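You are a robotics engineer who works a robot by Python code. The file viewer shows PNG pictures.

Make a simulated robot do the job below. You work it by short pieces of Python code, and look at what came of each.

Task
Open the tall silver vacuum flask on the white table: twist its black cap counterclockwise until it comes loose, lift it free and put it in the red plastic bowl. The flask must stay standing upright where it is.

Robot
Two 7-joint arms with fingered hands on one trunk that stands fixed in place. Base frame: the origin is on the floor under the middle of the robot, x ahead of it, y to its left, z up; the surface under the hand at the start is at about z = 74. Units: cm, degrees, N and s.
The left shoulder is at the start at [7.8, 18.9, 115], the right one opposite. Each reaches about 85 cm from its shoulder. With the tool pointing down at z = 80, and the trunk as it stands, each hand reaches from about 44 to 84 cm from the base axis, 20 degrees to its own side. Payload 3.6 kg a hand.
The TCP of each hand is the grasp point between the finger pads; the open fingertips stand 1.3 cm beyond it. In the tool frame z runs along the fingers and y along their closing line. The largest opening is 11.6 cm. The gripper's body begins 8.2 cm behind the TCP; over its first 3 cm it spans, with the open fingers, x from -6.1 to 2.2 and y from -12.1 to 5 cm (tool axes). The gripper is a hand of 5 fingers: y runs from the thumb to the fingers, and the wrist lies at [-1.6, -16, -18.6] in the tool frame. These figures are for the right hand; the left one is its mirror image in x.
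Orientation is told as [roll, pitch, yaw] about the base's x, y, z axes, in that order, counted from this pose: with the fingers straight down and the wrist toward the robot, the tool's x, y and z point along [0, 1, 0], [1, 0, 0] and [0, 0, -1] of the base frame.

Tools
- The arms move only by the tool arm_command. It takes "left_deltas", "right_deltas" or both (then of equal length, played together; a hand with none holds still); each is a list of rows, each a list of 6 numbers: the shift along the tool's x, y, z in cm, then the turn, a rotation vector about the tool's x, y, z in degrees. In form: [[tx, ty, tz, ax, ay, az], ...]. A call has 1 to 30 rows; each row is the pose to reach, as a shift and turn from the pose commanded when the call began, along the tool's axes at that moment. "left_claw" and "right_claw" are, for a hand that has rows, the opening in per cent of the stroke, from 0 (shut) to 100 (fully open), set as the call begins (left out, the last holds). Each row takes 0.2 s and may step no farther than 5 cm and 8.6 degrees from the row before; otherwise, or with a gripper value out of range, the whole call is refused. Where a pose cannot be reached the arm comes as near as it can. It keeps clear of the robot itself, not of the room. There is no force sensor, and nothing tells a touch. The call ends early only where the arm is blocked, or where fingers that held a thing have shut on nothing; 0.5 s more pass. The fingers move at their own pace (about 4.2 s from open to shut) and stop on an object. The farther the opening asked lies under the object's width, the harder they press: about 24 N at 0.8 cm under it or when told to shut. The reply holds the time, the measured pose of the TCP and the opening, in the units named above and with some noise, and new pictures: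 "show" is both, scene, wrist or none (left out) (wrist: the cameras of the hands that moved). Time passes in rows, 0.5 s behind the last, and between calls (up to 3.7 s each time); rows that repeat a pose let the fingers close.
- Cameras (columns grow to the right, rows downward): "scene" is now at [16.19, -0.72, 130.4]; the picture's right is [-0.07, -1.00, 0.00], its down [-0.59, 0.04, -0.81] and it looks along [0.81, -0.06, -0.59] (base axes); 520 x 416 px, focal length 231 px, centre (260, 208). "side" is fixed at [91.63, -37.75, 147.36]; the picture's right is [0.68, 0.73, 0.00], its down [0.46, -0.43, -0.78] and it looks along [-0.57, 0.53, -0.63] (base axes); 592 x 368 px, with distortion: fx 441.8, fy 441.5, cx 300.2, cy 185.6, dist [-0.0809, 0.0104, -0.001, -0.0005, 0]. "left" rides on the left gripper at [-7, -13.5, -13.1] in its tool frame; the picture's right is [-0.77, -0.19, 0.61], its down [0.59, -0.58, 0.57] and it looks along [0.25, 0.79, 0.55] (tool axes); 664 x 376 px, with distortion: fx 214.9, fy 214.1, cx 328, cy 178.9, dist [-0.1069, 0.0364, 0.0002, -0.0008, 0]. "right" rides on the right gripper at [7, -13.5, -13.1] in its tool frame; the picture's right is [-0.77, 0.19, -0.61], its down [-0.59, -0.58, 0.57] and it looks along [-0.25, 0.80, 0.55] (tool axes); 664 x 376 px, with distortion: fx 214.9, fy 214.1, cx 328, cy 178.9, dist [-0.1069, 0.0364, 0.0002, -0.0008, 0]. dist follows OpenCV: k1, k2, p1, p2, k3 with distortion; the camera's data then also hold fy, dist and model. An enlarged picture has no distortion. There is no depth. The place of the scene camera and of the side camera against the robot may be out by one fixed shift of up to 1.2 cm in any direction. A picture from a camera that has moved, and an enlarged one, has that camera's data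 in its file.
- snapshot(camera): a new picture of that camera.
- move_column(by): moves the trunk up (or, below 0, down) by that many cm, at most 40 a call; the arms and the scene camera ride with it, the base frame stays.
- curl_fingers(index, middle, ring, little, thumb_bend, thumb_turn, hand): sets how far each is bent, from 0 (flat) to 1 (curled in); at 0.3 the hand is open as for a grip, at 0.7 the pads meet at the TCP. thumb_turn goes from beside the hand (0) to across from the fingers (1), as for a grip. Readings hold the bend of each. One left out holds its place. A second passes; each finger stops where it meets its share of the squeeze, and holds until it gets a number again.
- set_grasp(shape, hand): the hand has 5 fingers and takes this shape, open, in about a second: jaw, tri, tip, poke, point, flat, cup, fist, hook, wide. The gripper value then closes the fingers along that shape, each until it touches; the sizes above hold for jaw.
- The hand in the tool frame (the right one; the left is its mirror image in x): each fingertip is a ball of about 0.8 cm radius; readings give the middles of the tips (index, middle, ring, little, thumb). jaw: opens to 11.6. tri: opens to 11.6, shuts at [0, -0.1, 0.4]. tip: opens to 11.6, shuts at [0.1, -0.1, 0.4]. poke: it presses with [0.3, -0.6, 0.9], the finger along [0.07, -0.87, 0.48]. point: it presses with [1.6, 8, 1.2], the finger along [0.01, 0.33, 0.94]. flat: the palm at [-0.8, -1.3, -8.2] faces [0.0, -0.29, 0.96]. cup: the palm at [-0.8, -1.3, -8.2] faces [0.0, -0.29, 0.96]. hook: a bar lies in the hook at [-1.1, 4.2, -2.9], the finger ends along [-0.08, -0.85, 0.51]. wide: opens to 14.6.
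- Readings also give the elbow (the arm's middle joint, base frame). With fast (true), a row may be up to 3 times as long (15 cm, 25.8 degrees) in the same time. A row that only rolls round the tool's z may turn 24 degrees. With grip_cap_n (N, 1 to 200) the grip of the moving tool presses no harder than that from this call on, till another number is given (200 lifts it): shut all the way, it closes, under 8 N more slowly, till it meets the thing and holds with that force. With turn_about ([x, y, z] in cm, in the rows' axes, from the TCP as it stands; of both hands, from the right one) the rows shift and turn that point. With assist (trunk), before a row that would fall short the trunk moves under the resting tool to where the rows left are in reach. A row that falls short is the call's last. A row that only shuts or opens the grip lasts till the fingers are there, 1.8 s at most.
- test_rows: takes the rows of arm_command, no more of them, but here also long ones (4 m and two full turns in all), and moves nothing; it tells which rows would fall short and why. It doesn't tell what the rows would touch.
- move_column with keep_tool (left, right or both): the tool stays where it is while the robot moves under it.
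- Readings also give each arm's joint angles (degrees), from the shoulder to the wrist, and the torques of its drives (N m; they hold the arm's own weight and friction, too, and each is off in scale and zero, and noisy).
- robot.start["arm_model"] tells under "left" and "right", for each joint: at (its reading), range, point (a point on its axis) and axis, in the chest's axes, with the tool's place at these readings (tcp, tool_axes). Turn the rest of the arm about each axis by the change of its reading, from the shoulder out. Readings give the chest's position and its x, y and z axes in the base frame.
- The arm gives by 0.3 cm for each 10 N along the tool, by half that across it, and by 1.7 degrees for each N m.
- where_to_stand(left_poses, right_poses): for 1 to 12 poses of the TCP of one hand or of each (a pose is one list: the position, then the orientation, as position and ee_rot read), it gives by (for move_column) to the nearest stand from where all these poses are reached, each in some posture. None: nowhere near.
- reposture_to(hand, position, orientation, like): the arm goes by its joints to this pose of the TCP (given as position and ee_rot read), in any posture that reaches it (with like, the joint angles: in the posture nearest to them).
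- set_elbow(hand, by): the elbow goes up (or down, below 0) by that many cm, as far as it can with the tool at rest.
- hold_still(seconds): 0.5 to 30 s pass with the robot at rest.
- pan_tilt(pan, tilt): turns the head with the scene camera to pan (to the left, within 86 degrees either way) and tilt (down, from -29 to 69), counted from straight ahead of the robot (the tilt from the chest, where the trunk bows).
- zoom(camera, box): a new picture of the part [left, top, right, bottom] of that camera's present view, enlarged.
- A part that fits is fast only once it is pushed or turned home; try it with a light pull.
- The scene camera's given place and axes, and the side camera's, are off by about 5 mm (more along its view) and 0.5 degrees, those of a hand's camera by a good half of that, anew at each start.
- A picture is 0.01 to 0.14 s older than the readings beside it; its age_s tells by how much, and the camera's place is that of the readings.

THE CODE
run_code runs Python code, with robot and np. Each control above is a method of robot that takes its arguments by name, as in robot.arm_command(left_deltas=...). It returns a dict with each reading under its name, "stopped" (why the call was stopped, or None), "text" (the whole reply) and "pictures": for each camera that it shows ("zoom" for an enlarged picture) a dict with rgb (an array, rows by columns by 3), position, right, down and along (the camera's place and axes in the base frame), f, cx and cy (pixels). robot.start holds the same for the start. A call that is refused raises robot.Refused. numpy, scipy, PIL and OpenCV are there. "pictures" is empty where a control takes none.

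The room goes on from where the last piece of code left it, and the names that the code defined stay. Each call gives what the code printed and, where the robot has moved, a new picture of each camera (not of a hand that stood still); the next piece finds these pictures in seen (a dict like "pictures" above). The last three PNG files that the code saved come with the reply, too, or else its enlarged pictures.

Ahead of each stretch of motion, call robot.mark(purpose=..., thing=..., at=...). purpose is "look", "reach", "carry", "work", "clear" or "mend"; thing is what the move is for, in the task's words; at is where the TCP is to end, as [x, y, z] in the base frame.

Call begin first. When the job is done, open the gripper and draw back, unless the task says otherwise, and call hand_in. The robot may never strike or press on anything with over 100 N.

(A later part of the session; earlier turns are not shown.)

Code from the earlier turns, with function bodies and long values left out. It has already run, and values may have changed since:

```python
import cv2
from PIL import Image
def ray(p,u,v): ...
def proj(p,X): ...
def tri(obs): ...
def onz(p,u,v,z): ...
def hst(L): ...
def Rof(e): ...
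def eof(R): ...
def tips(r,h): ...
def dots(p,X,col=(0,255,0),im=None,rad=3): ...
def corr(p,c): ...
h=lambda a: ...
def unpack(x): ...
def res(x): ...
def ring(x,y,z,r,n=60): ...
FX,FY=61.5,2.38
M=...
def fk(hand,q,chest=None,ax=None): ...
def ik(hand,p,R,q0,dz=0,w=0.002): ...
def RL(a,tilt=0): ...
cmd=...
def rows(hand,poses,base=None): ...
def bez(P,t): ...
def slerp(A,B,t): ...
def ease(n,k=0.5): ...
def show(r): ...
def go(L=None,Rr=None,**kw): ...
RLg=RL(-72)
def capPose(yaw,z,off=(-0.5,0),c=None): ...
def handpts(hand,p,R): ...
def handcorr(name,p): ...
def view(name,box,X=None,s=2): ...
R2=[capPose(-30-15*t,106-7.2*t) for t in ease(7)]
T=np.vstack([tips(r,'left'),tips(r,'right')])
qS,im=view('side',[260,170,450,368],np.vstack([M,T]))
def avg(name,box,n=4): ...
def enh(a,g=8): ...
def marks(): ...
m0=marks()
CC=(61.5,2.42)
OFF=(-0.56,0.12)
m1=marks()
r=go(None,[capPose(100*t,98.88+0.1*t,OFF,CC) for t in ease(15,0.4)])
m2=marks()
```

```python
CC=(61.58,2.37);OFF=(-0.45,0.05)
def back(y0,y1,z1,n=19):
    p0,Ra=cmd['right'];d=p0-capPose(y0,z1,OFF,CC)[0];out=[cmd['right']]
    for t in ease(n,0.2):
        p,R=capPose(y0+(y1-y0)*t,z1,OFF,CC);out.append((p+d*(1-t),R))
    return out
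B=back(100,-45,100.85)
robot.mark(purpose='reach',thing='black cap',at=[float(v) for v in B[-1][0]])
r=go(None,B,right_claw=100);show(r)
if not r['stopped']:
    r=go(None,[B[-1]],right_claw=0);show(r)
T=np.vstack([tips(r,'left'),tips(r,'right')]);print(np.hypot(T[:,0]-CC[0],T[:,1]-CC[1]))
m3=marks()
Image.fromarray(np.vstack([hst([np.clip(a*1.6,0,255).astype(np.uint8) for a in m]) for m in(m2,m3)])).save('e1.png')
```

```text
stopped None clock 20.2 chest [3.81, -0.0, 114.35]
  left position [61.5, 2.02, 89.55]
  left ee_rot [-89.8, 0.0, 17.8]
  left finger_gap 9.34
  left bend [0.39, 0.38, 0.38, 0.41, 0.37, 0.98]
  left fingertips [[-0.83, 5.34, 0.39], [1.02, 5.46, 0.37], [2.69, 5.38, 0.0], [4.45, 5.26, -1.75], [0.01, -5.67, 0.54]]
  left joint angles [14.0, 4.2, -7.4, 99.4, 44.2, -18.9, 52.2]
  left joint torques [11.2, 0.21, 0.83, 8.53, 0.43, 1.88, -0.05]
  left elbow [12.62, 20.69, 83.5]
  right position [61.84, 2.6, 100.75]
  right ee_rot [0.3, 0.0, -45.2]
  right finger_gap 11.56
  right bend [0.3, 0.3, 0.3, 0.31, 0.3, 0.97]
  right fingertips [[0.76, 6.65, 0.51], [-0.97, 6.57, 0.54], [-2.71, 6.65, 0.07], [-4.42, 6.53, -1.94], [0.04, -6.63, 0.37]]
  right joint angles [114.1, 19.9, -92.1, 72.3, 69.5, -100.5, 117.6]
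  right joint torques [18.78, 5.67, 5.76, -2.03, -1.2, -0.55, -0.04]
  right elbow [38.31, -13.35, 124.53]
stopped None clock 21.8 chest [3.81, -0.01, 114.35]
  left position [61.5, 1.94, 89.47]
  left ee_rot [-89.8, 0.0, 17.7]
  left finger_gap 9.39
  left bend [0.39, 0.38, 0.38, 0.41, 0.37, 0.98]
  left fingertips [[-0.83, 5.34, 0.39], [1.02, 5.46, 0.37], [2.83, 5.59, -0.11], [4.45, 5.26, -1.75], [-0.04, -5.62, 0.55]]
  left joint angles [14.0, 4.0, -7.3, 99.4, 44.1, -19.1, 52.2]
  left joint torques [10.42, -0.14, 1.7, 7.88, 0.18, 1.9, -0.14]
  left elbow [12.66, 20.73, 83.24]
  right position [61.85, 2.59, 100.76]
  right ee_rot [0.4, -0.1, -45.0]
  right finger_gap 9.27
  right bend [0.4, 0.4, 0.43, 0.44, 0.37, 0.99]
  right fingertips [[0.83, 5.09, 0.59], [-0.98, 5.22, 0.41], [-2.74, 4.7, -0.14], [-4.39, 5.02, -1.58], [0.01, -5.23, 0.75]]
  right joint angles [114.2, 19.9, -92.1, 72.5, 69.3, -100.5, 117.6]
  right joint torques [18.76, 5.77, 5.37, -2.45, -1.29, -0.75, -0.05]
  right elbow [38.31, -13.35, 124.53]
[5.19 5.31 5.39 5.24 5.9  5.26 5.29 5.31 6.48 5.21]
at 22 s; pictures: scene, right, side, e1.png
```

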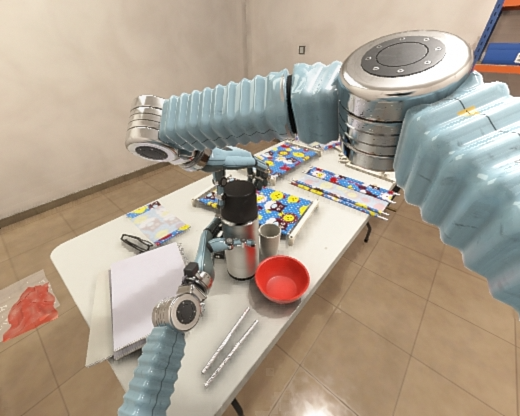

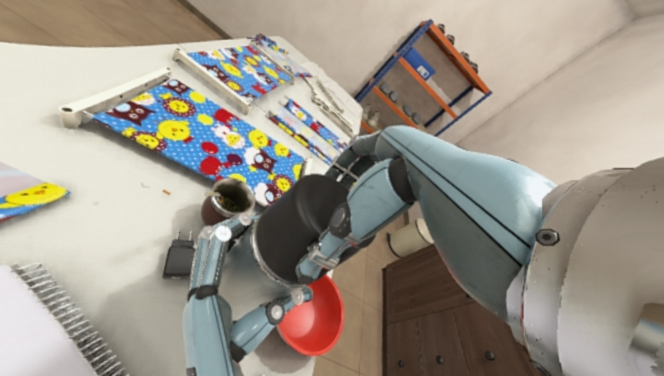

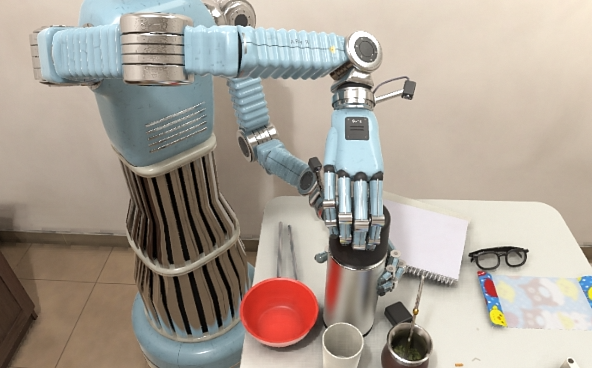

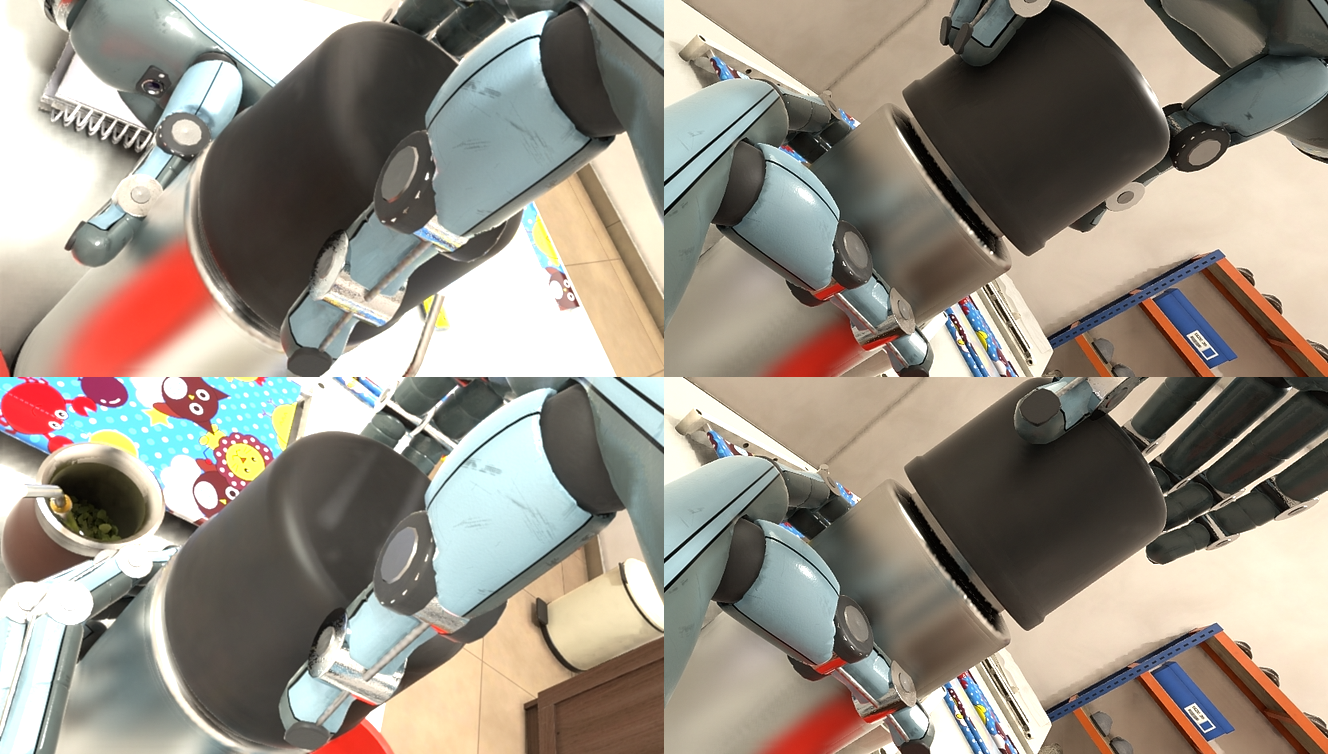

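```python
St=[capPose(-45+145*t,100.85+0.13*t,OFF,CC) for t in ease(20,0.3)]+[capPose(100,101.35,OFF,CC)]
robot.mark(purpose='work',thing='black cap',at=[float(v) for v in St[-1][0]])
r=go(None,St);show(r)
m4=marks()
Image.fromarray(np.vstack([hst([enh(a) for a in m]) for m in(m3,m4)])).save('e0.png')
Image.fromarray(np.vstack([hst([np.clip(a*1.6,0,255).astype(np.uint8) for a in m]) for m in(m3,m4)])).save('e1.png')
```

```text
stopped None clock 26.5 chest [3.85, 0.01, 114.34]
  left position [61.44, 1.92, 89.43]
  left ee_rot [-89.9, -0.2, 17.9]
  left finger_gap 9.32
  left bend [0.39, 0.39, 0.39, 0.41, 0.37, 0.99]
  left fingertips [[-0.87, 5.17, 0.43], [0.97, 5.27, 0.41], [2.7, 5.4, 0.03], [4.45, 5.26, -1.75], [0.08, -5.7, 0.52]]
  left joint angles [13.8, 4.1, -7.5, 99.4, 44.2, -18.6, 52.0]
  left joint torques [11.64, 1.02, 2.59, 6.6, 0.05, 1.95, -0.01]
  left elbow [12.32, 20.55, 83.73]
  right position [61.45, 2.16, 100.99]
  right ee_rot [-0.4, -0.8, 99.6]
  right finger_gap 9.27
  right bend [0.4, 0.4, 0.44, 0.44, 0.37, 0.99]
  right fingertips [[0.83, 5.07, 0.48], [-1.13, 5.24, 0.5], [-2.8, 4.53, 0.0], [-4.39, 5.02, -1.58], [-0.06, -5.1, 0.76]]
  right joint angles [92.7, 34.6, -63.7, 43.8, 130.4, -80.5, -73.4]
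  right joint torques [24.19, 5.26, 8.61, 1.77, 2.61, -1.03, 0.13]
  right elbow [38.82, -24.3, 116.71]
at 26 s; pictures: scene, right, side, e0.png, e1.png
```

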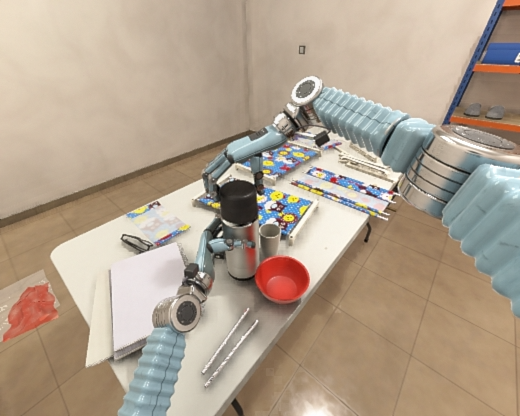

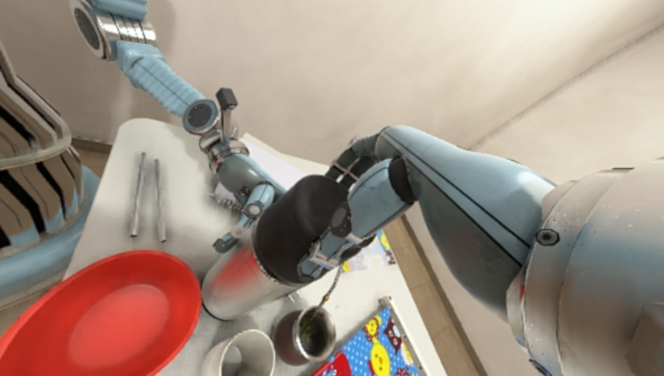

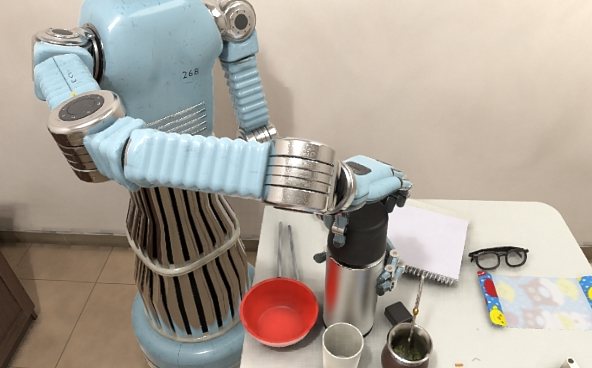

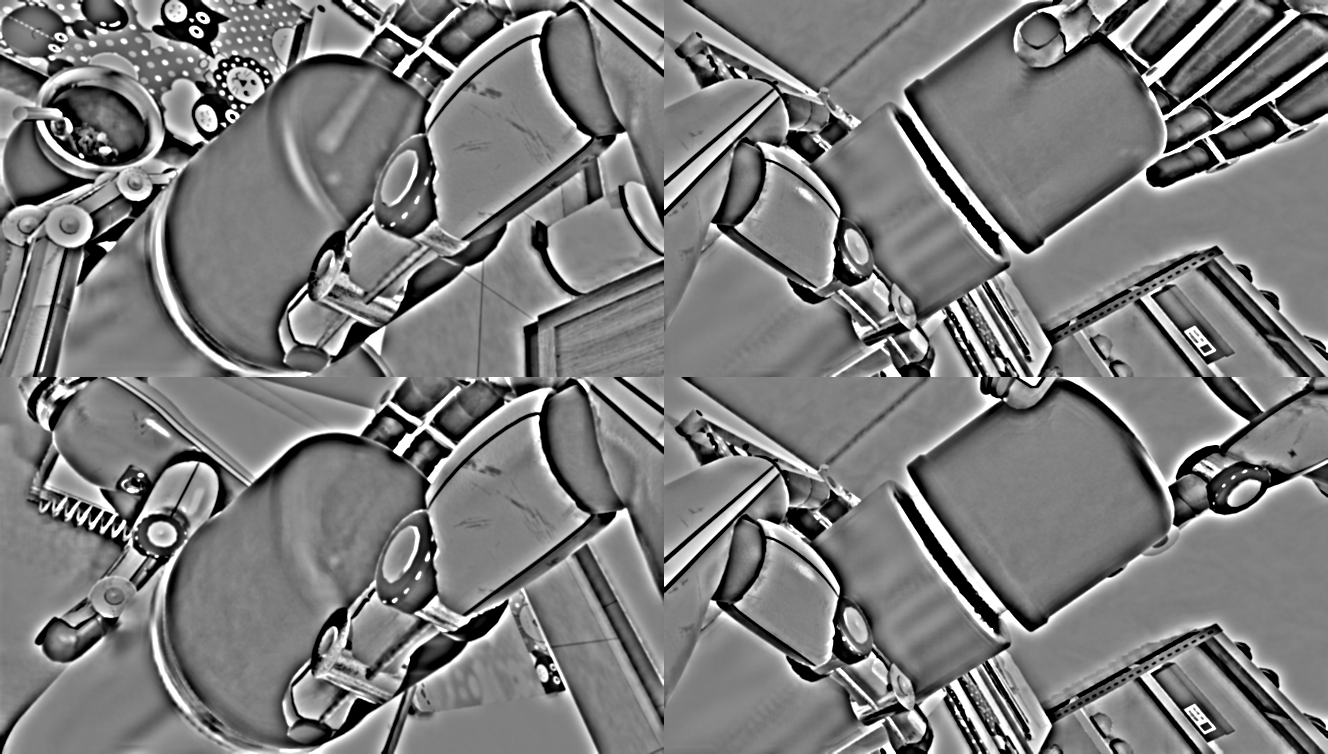

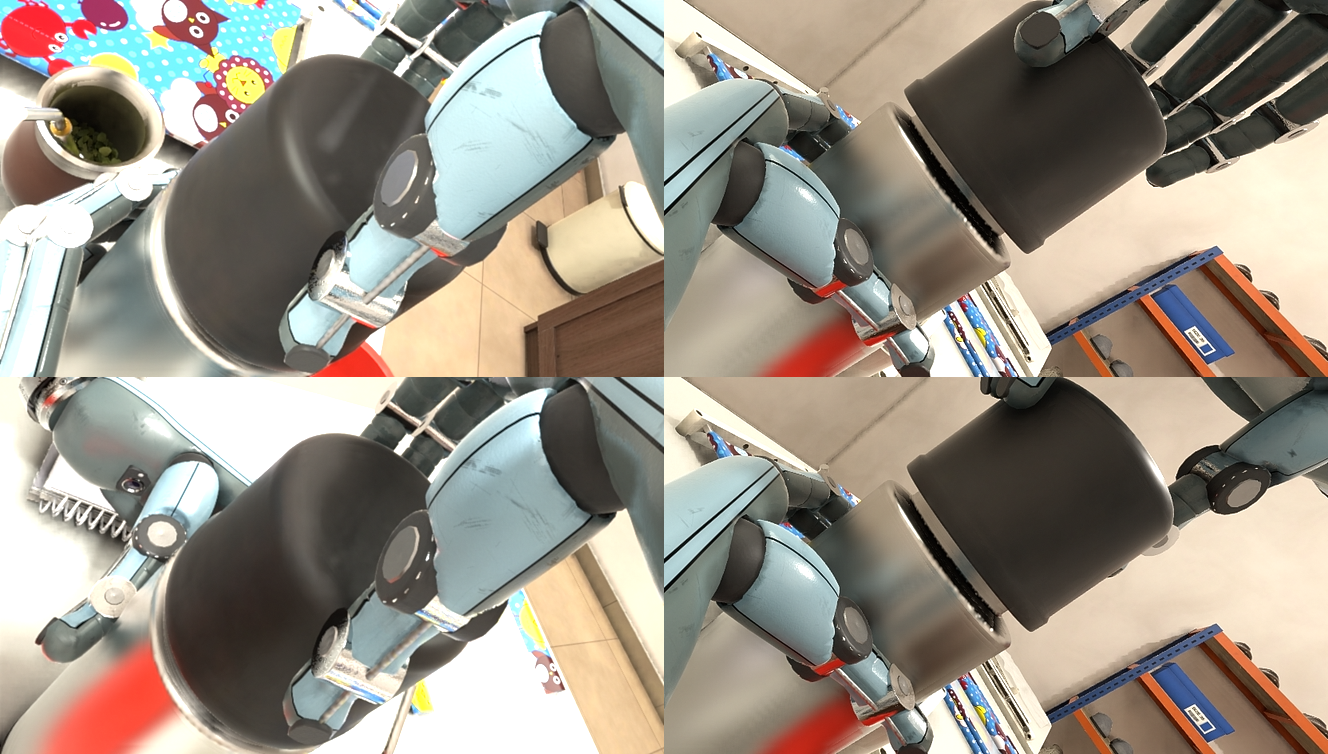

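```python
CC=(61.62,2.33);OFF=(-0.35,0.03)
B=back(100,-45,101.0)
robot.mark(purpose='reach',thing='black cap',at=[float(v) for v in B[-1][0]])
r=go(None,B,right_claw=100)
assert not r['stopped']
r=go(None,[B[-1]],right_claw=0);show(r)
m5=marks()
assert not r['stopped'] and 8.8<r['right_finger_gap']<9.8
St=[capPose(-45+145*t,101.0+0.13*t,OFF,CC) for t in ease(20,0.3)]+[capPose(100,101.5,OFF,CC)]
robot.mark(purpose='work',thing='black cap',at=[float(v) for v in St[-1][0]])
r=go(None,St);show(r)
m6=marks()
Image.fromarray(np.vstack([hst([enh(a) for a in m]) for m in(m5,m6)])).save('e0.png')
Image.fromarray(np.vstack([hst([np.clip(a*1.6,0,255).astype(np.uint8) for a in m]) for m in(m5,m6)])).save('e1.png')
```

```text
stopped None clock 33.7 chest [3.85, 0.04, 114.44]
  left position [61.68, 1.96, 89.59]
  left ee_rot [-89.9, 0.0, 17.7]
  left finger_gap 9.32
  left bend [0.39, 0.39, 0.39, 0.42, 0.37, 0.99]
  left fingertips [[-0.77, 5.17, 0.46], [0.97, 5.27, 0.41], [2.72, 5.45, 0.03], [4.28, 5.2, -1.7], [0.01, -5.29, 0.72]]
  left joint angles [14.2, 4.0, -7.3, 99.1, 44.1, -19.1, 52.2]
  left joint torques [9.51, 0.28, 1.34, 8.39, 0.39, 1.62, -0.09]
  left elbow [12.81, 20.62, 83.38]
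  right position [61.71, 2.68, 101.24]
  right ee_rot [0.1, 0.1, -44.9]
  right finger_gap 9.45
  right bend [0.39, 0.38, 0.43, 0.43, 0.37, 0.99]
  right fingertips [[0.89, 5.34, 0.49], [-1.03, 5.4, 0.54], [-2.79, 4.77, -0.01], [-4.37, 5.14, -1.57], [-0.06, -5.48, 0.49]]
  right joint angles [117.1, 20.0, -96.0, 72.6, 73.6, -97.8, 118.1]
  right joint torques [18.11, 8.31, 4.17, -4.0, -1.8, -0.7, 0.09]
  right elbow [37.55, -12.91, 125.78]
stopped None clock 38.5 chest [3.89, -0.06, 114.42]
  left position [61.39, 2.06, 89.54]
  left ee_rot [-89.9, 0.0, 18.0]
  left finger_gap 9.4
  left bend [0.39, 0.39, 0.39, 0.42, 0.37, 0.99]
  left fingertips [[-0.92, 5.13, 0.48], [0.98, 5.29, 0.49], [2.72, 5.45, 0.03], [4.31, 5.21, -1.58], [0.06, -5.63, 0.58]]
  left joint angles [13.8, 4.0, -7.3, 99.6, 44.1, -18.9, 52.1]
  left joint torques [12.01, -0.32, 0.76, 8.24, 0.33, 1.83, 0.0]
  left elbow [12.61, 20.71, 83.52]
  right position [61.45, 2.08, 101.52]
  right ee_rot [0.0, -0.1, 99.9]
  right finger_gap 9.48
  right bend [0.38, 0.38, 0.42, 0.43, 0.37, 1.0]
  right fingertips [[0.89, 5.34, 0.49], [-1.03, 5.4, 0.54], [-2.7, 4.92, 0.03], [-4.37, 5.14, -1.57], [-0.13, -5.45, 0.53]]
  right joint angles [94.8, 34.6, -67.3, 42.5, 133.6, -81.0, -74.1]
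  right joint torques [21.41, 2.85, 7.23, 1.38, 2.0, -0.01, 0.08]
  right elbow [38.99, -24.09, 117.51]
at 38 s; pictures: scene, right, side, e0.png, e1.png
```

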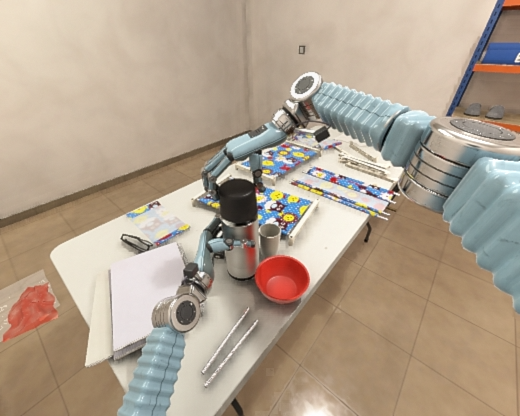

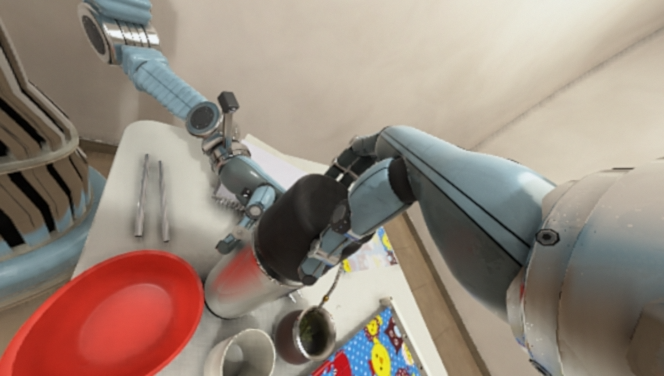

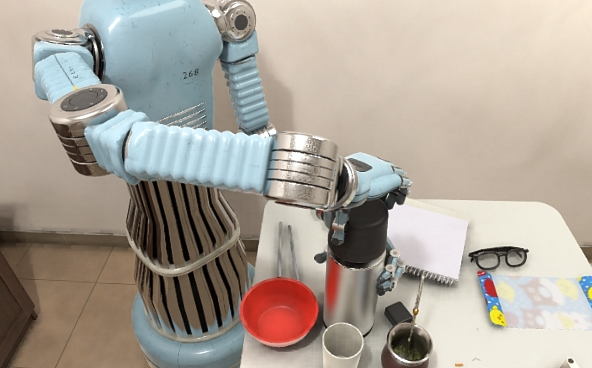

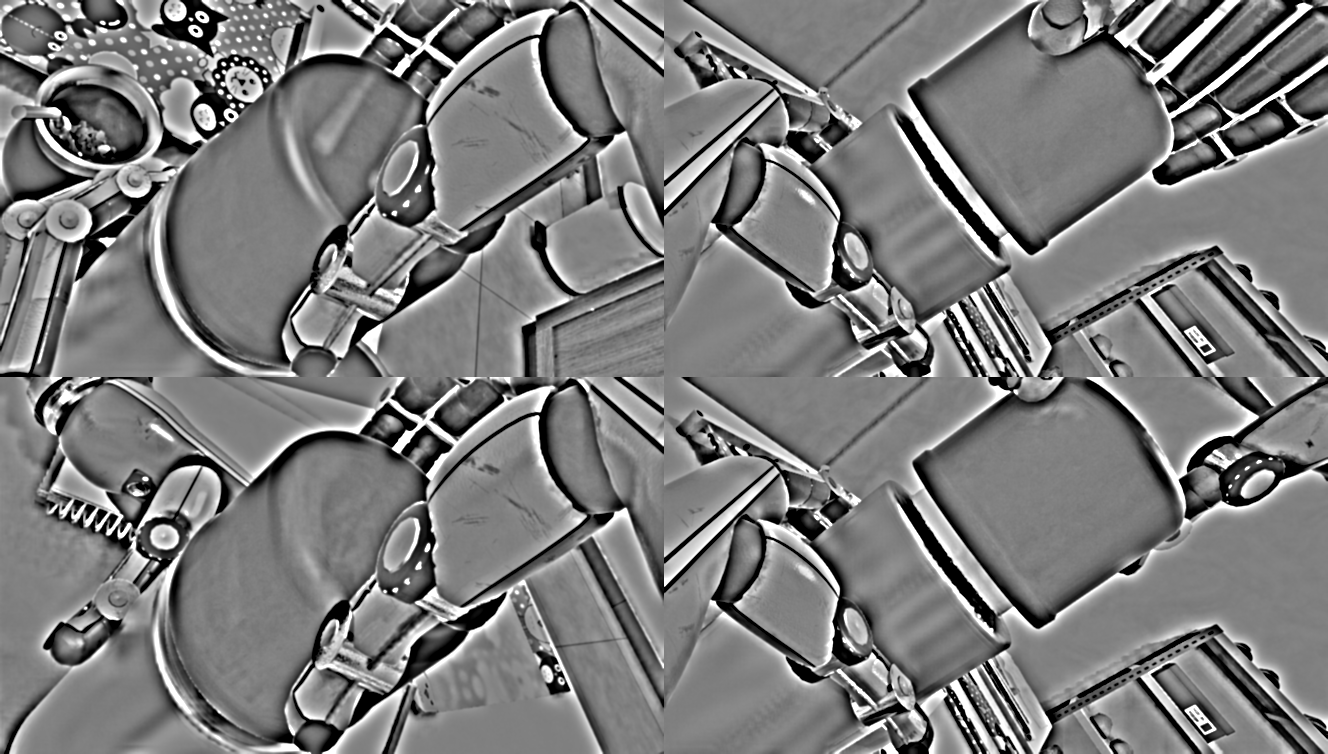

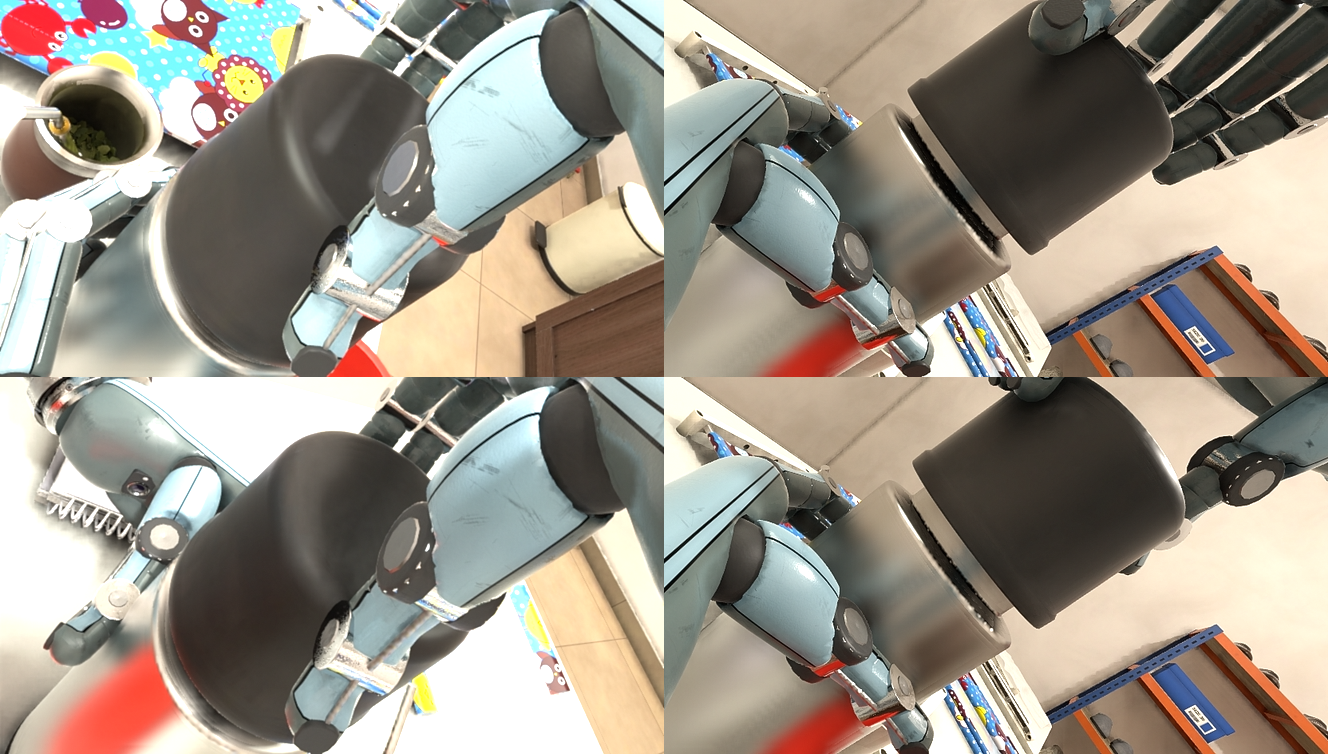

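```python
print(robot.test_rows(right_deltas=rows('right',[capPose(100,z,OFF,CC) for z in (103,105,107,109,111)]))['text'])
robot.mark(purpose='carry',thing='black cap',at=[float(v) for v in capPose(100,109,OFF,CC)[0]])
r=go(None,[capPose(100,z,OFF,CC) for z in (101.9,102.4,103.0)]);show(r)
qL,im=view('left',[240,60,560,300]);Image.fromarray(im).save('d0.png')
```

```text
every row is in reach
right fingertips at the last pose, as now bent (base frame): [[59.5, 7.2, 110.6], [61.3, 7.6, 110.6], [63.1, 7.4, 111.1], [64.6, 7.9, 112.7], [62.3, -3.2, 110.6]]
stopped None clock 39.3 chest [3.88, -0.04, 114.42]
  left position [61.38, 2.05, 89.51]
  left ee_rot [-89.9, 0.0, 18.0]
  left finger_gap 9.41
  left bend [0.39, 0.39, 0.39, 0.41, 0.37, 0.98]
  left fingertips [[-0.92, 5.13, 0.48], [0.98, 5.29, 0.49], [2.7, 5.4, -0.17], [4.32, 5.29, -1.63], [-0.04, -5.54, 0.65]]
  left joint angles [13.8, 4.1, -7.4, 99.5, 44.2, -18.7, 52.1]
  left joint torques [12.68, -0.28, 0.76, 8.6, 0.32, 1.99, 0.01]
  left elbow [12.61, 20.71, 83.52]
  right position [61.39, 2.15, 102.98]
  right ee_rot [0.2, 0.1, 99.9]
  right finger_gap 9.48
  right bend [0.38, 0.38, 0.42, 0.43, 0.37, 0.99]
  right fingertips [[0.89, 5.34, 0.49], [-1.03, 5.4, 0.54], [-2.86, 4.9, 0.04], [-4.37, 5.14, -1.57], [-0.13, -5.45, 0.53]]
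  right joint angles [96.2, 34.5, -66.7, 41.5, 133.3, -82.5, -73.1]
  right joint torques [22.27, 3.68, 7.57, 1.51, 1.92, -0.09, 0.09]
  right elbow [38.87, -23.63, 118.29]
at 39 s; pictures: scene, right, side, d0.png
```

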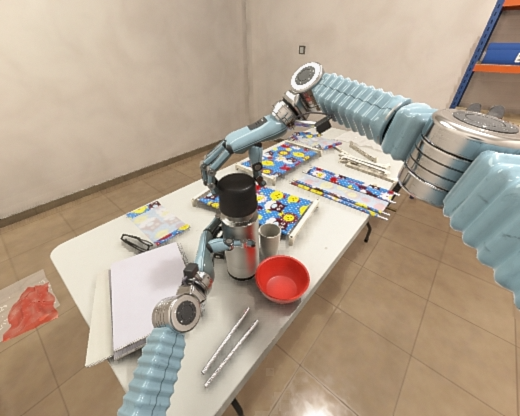

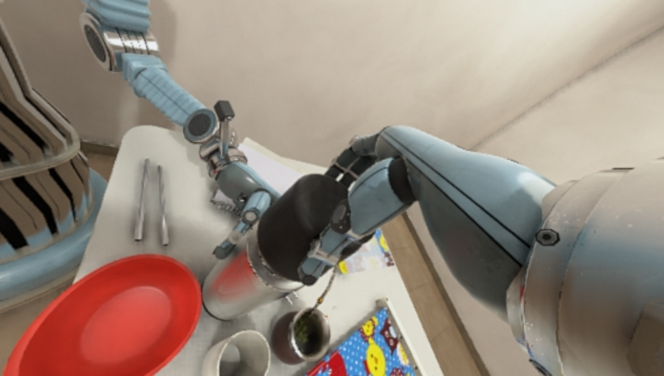

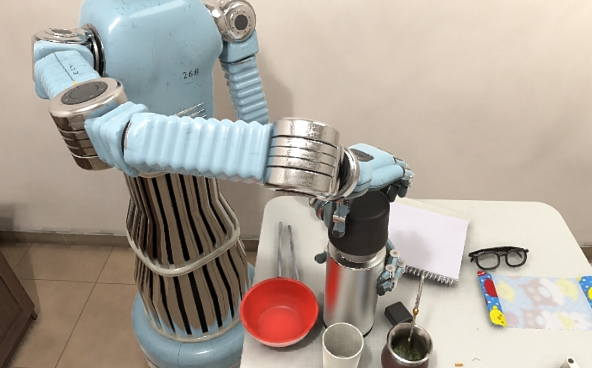

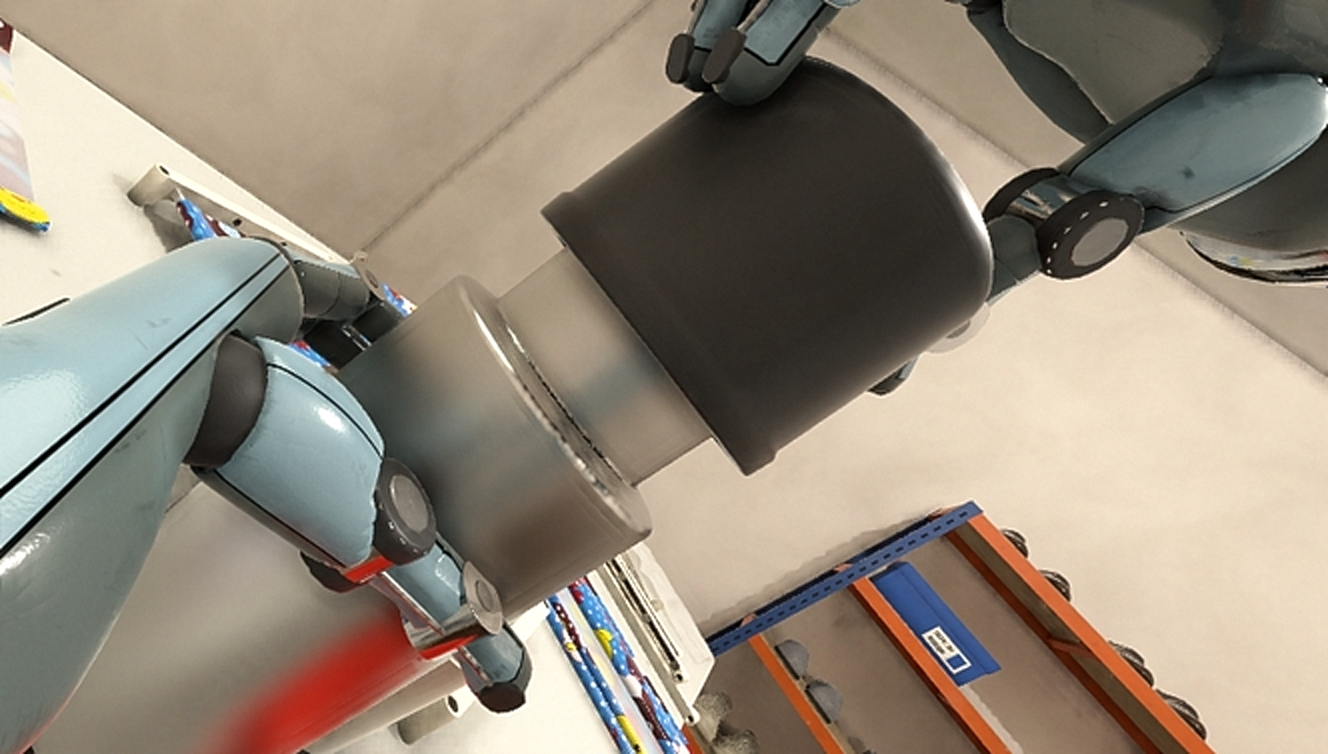

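```python
for u,v in [(541,211),(747,474),(460,277),(650,530)]:
    o,d=ray(qL,u,v);t=(np.array(CC)-o[:2])@d[:2]/(d[:2]@d[:2]);X=o+t*d;print(X,np.linalg.norm(X[:2]-CC))
BC=(53.73,-7.78)
A=[]
for z in (103.8,105.0,106.5,108.0): A.append(capPose(100,z,OFF,CC))
for t in ease(16,0.25):
    c=bez([[*CC,108.0],[*CC,112.5],[56.5,-5,111],[53.3,-9.5,110],[53.5,-8.6,103]],t);A.append(capPose(100-100*t,c[2],OFF,c[:2]))
D=[capPose(-8,z,OFF,BC) for z in (98,93,88,84,80.2)]
for p,R in A+D:
    X=handpts('right',p,R);print(p.round(1),eof(R)[2].round(0),'cap dist',np.hypot(p[0]-CC[0],p[1]-CC[1]).round(1),'cap bottom',(p[2]-5.6).round(1),'hand',np.where(X[:,2]<104,np.hypot(X[:,0]-CC[0],X[:,1]-CC[1])-4.75,99).min().round(1))
print(robot.test_rows(right_deltas=rows('right',A+D))['text'])
```

```text
[62.51  6.89 97.47] 4.6488533774224425
[58.71 -1.22 97.48] 4.5941225715703915
[62.51  6.88 94.53] 4.638537738894409
[58.78 -1.17 94.57] 4.505801845783313
[ 61.3   2.2 103.8] 100.0 cap dist 0.4 cap bottom 98.2 hand 1.9
[ 61.3   2.2 105. ] 100.0 cap dist 0.4 cap bottom 99.4 hand 99.0
[ 61.3   2.2 106.5] 100.0 cap dist 0.4 cap bottom 100.9 hand 99.0
[ 61.3   2.2 108. ] 100.0 cap dist 0.4 cap bottom 102.4 hand 99.0
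[ 61.2   2.2 108.8] 95.0 cap dist 0.4 cap bottom 103.2 hand 99.0
[ 61.    1.9 109.5] 90.0 cap dist 0.8 cap bottom 103.9 hand 99.0
[ 60.6   1.3 110.1] 84.0 cap dist 1.5 cap bottom 104.5 hand 99.0
[ 60.    0.6 110.5] 77.0 cap dist 2.4 cap bottom 104.9 hand 99.0
[ 59.3  -0.4 110.7] 71.0 cap dist 3.6 cap bottom 105.1 hand 99.0
[ 58.5  -1.5 110.8] 64.0 cap dist 4.9 cap bottom 105.2 hand 99.0
[ 57.7  -2.7 110.7] 57.0 cap dist 6.4 cap bottom 105.1 hand 99.0
[ 56.8  -3.9 110.4] 50.0 cap dist 7.8 cap bottom 104.8 hand 99.0
[ 56.  -5. 110.] 43.0 cap dist 9.2 cap bottom 104.4 hand 99.0
[ 55.3  -6.  109.4] 36.0 cap dist 10.5 cap bottom 103.8 hand 99.0
[ 54.6  -6.9 108.7] 29.0 cap dist 11.6 cap bottom 103.1 hand 99.0
[ 54.1  -7.6 107.8] 23.0 cap dist 12.4 cap bottom 102.2 hand 99.0
[ 53.8  -8.  106.7] 16.0 cap dist 13.0 cap bottom 101.1 hand 99.0
[ 53.5  -8.3 105.6] 10.0 cap dist 13.4 cap bottom 100.0 hand 99.0
[ 53.4  -8.4 104.3] 5.0 cap dist 13.5 cap bottom 98.7 hand 4.6
[ 53.5  -8.2 103. ] 0.0 cap dist 13.4 cap bottom 97.4 hand 5.1
[53.7 -7.4 98. ] -8.0 cap dist 12.5 cap bottom 92.4 hand 4.6
[53.7 -7.4 93. ] -8.0 cap dist 12.5 cap bottom 87.4 hand 4.6
[53.7 -7.4 88. ] -8.0 cap dist 12.5 cap bottom 82.4 hand 4.6
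[53.7 -7.4 84. ] -8.0 cap dist 12.5 cap bottom 78.4 hand 4.6
[53.7 -7.4 80.2] -8.0 cap dist 12.5 cap bottom 74.6 hand 4.6
every row is in reach
right fingertips at the last pose, as now bent (base frame): [[59.1, -7.4, 79.8], [59.0, -9.3, 79.8], [58.2, -11.0, 80.3], [58.2, -12.5, 81.9], [48.4, -6.9, 79.8]]
at 39 s; pictures: scene, side
```

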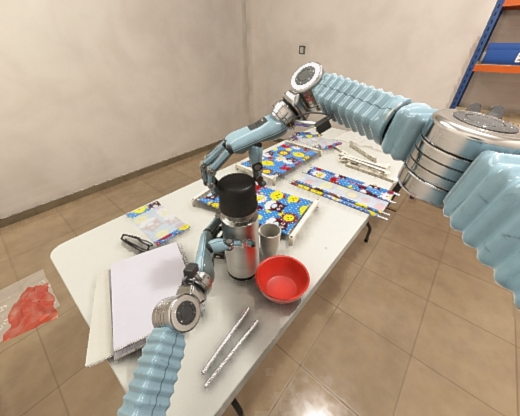

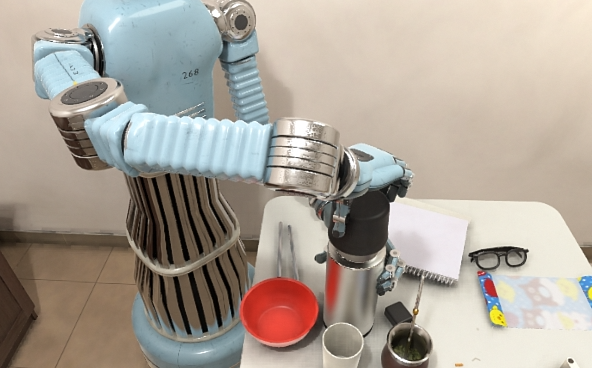

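```python
robot.mark(purpose='carry',thing='black cap',at=[53.7,-7.4,80.3])
r=go(None,A);show(r)
qL,im=view('left',[240,100,560,376]);Image.fromarray(im).save('d0.png')
qS,im=view('side',[210,170,450,368]);Image.fromarray(im).save('d1.png')
```

```text
stopped None clock 43.9 chest [3.86, -0.03, 114.32]
  left position [61.53, 2.09, 89.49]
  left ee_rot [-90.0, -0.4, 18.0]
  left finger_gap 9.39
  left bend [0.39, 0.39, 0.39, 0.42, 0.37, 0.98]
  left fingertips [[-0.86, 5.28, 0.51], [0.98, 5.29, 0.49], [2.86, 5.38, 0.03], [4.36, 5.19, -1.66], [-0.04, -5.54, 0.65]]
  left joint angles [14.0, 4.5, -7.7, 99.1, 44.8, -18.1, 51.9]
  left joint torques [11.97, -0.46, 0.98, 9.84, 0.31, 1.93, 0.02]
  left elbow [12.97, 21.13, 83.72]
  right position [53.69, -8.45, 103.02]
  right ee_rot [-0.1, -0.1, -0.1]
  right finger_gap 9.5
  right bend [0.38, 0.38, 0.42, 0.43, 0.38, 0.99]
  right fingertips [[0.95, 5.4, 0.44], [-1.01, 5.5, 0.5], [-2.74, 4.86, -0.04], [-4.37, 5.14, -1.57], [-0.12, -5.51, 0.57]]
  right joint angles [116.2, 67.3, -96.4, 129.0, 56.9, -70.7, 96.9]
  right joint torques [15.28, 1.12, 7.67, -2.53, -1.18, -0.19, -0.07]
  right elbow [29.68, -36.74, 129.49]
at 44 s; pictures: scene, right, side, d0.png, d1.png
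```

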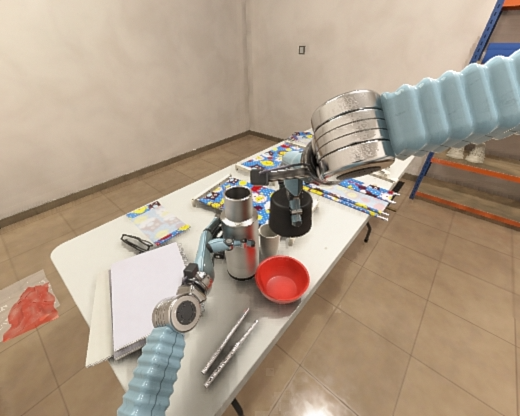

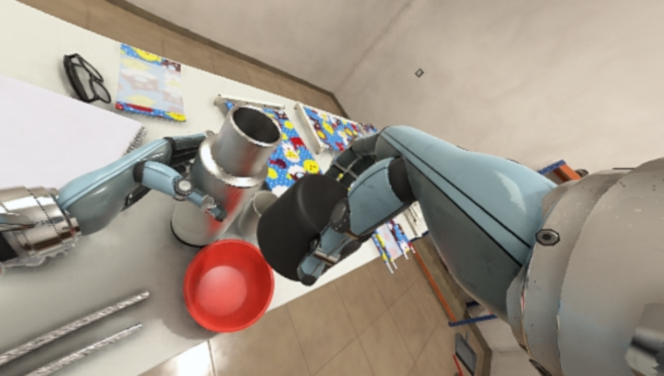

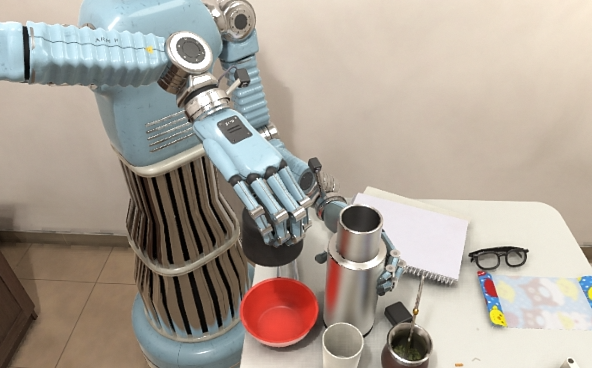

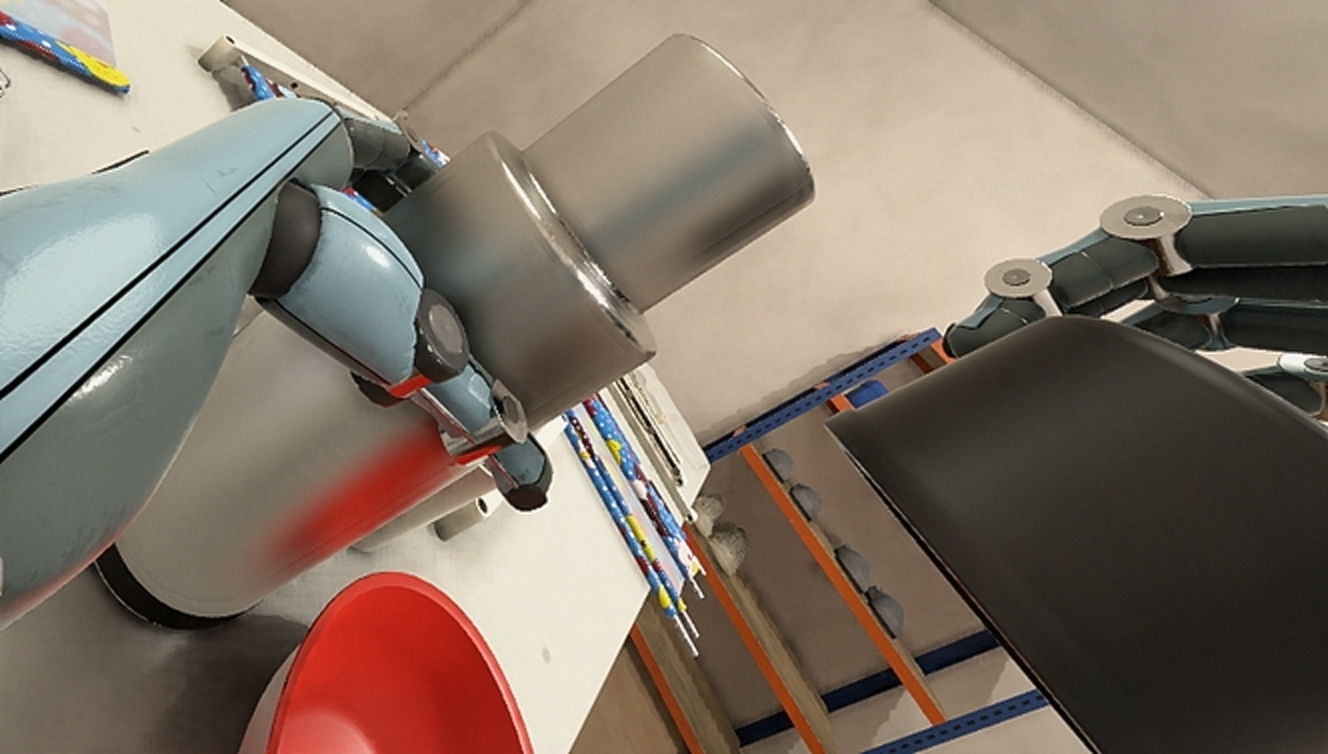

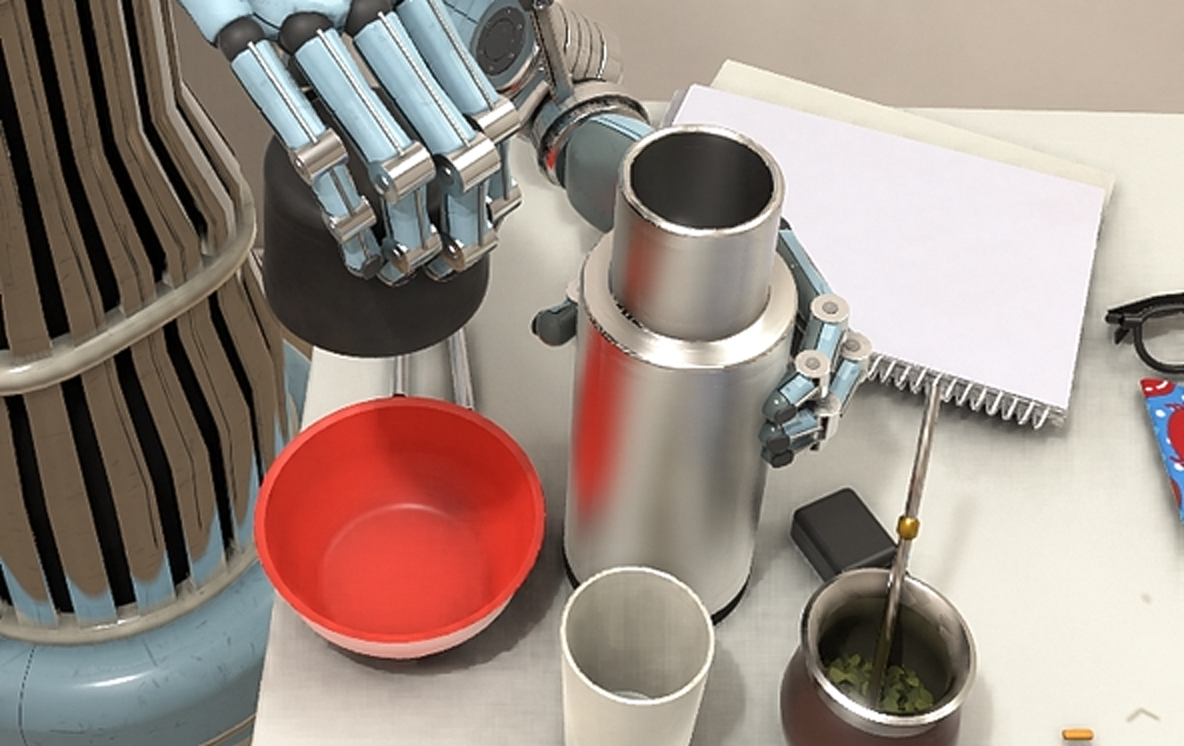

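```python
n=14
pl=cmd['left'][0]
endL=pl-17*RLg[:,2]+[-2,1,4]
Lw=[(pl,RLg)]*4+[(bez([pl,pl-9*RLg[:,2],pl-13*RLg[:,2],endL],t),RLg) for t in ease(n-4)]
Dn=[]
for t in ease(n):
    c=bez([[53.5,-8.6,103],[53.5,-8.6,94],[53.68,-7.75,86.2]],t);Dn.append(capPose(-8*t,c[2],OFF,c[:2]))
print(robot.test_rows(left_deltas=rows('left',Lw),right_deltas=rows('right',Dn))['text'])
robot.mark(purpose='carry',thing='black cap',at=[53.7,-7.4,80.3])
r=go(Lw,Dn,left_claw=100);show(r)
pc=np.array(r['right_position'])+Rof(r['right_ee_rot'])@[OFF[0],OFF[1],5.5];print(pc)
M2=np.vstack([ring(*pc,4.63),ring(*BC,79.79,7.03),ring(*BC,74.6,4.0),ring(FX,FY,74.2,4.7)])
qL,im=view('left',[240,170,480,376],M2);Image.fromarray(im).save('d0.png')
qR,im=view('right',[150,150,400,376],M2);Image.fromarray(im).save('d1.png')
qS,im=view('side',[210,220,400,368],M2);Image.fromarray(im).save('d2.png')
```

```text
every row is in reach
left fingertips at the last pose, as now bent (base frame): [[59.5, 20.3, 94.4], [59.5, 20.3, 92.6], [59.4, 20.9, 90.8], [58.7, 22.4, 89.2], [49.2, 16.9, 93.6]]
right fingertips at the last pose, as now bent (base frame): [[59.2, -7.4, 85.8], [59.0, -9.2, 85.8], [58.2, -10.9, 86.4], [58.2, -12.5, 87.9], [48.3, -6.8, 85.8]]
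stopped None clock 47.2 chest [3.86, -0.01, 114.27]
  left position [54.37, 19.22, 93.44]
  left ee_rot [-89.9, -0.1, 18.1]
  left finger_gap 11.59
  left bend [0.3, 0.3, 0.3, 0.33, 0.3, 0.98]
  left fingertips [[-0.91, 6.62, 0.52], [1.0, 6.61, 0.52], [2.76, 6.68, -0.07], [4.34, 6.26, -1.69], [-0.09, -6.74, 0.43]]
  left joint angles [-0.7, 38.1, -2.4, 114.1, 76.1, -12.4, 52.3]
  left joint torques [7.06, 7.79, 5.19, 6.1, -0.02, 1.54, -0.21]
  left elbow [5.39, 38.13, 89.39]
  right position [53.87, -7.66, 86.25]
  right ee_rot [-0.2, -0.1, -8.0]
  right finger_gap 9.5
  right bend [0.38, 0.38, 0.42, 0.43, 0.38, 0.99]
  right fingertips [[0.95, 5.4, 0.44], [-1.01, 5.5, 0.5], [-2.74, 4.86, -0.04], [-4.37, 5.14, -1.57], [-0.12, -5.51, 0.57]]
  right joint angles [97.9, 50.4, -105.5, 123.2, 33.1, -78.1, 119.6]
  right joint torques [15.66, 2.67, 7.91, -0.36, -1.36, -0.73, -0.01]
  right elbow [36.32, -31.7, 119.73]
[53.86 -8.03 80.75]
at 47 s; pictures: scene, right, left, side, d0.png, d1.png, d2.png
```

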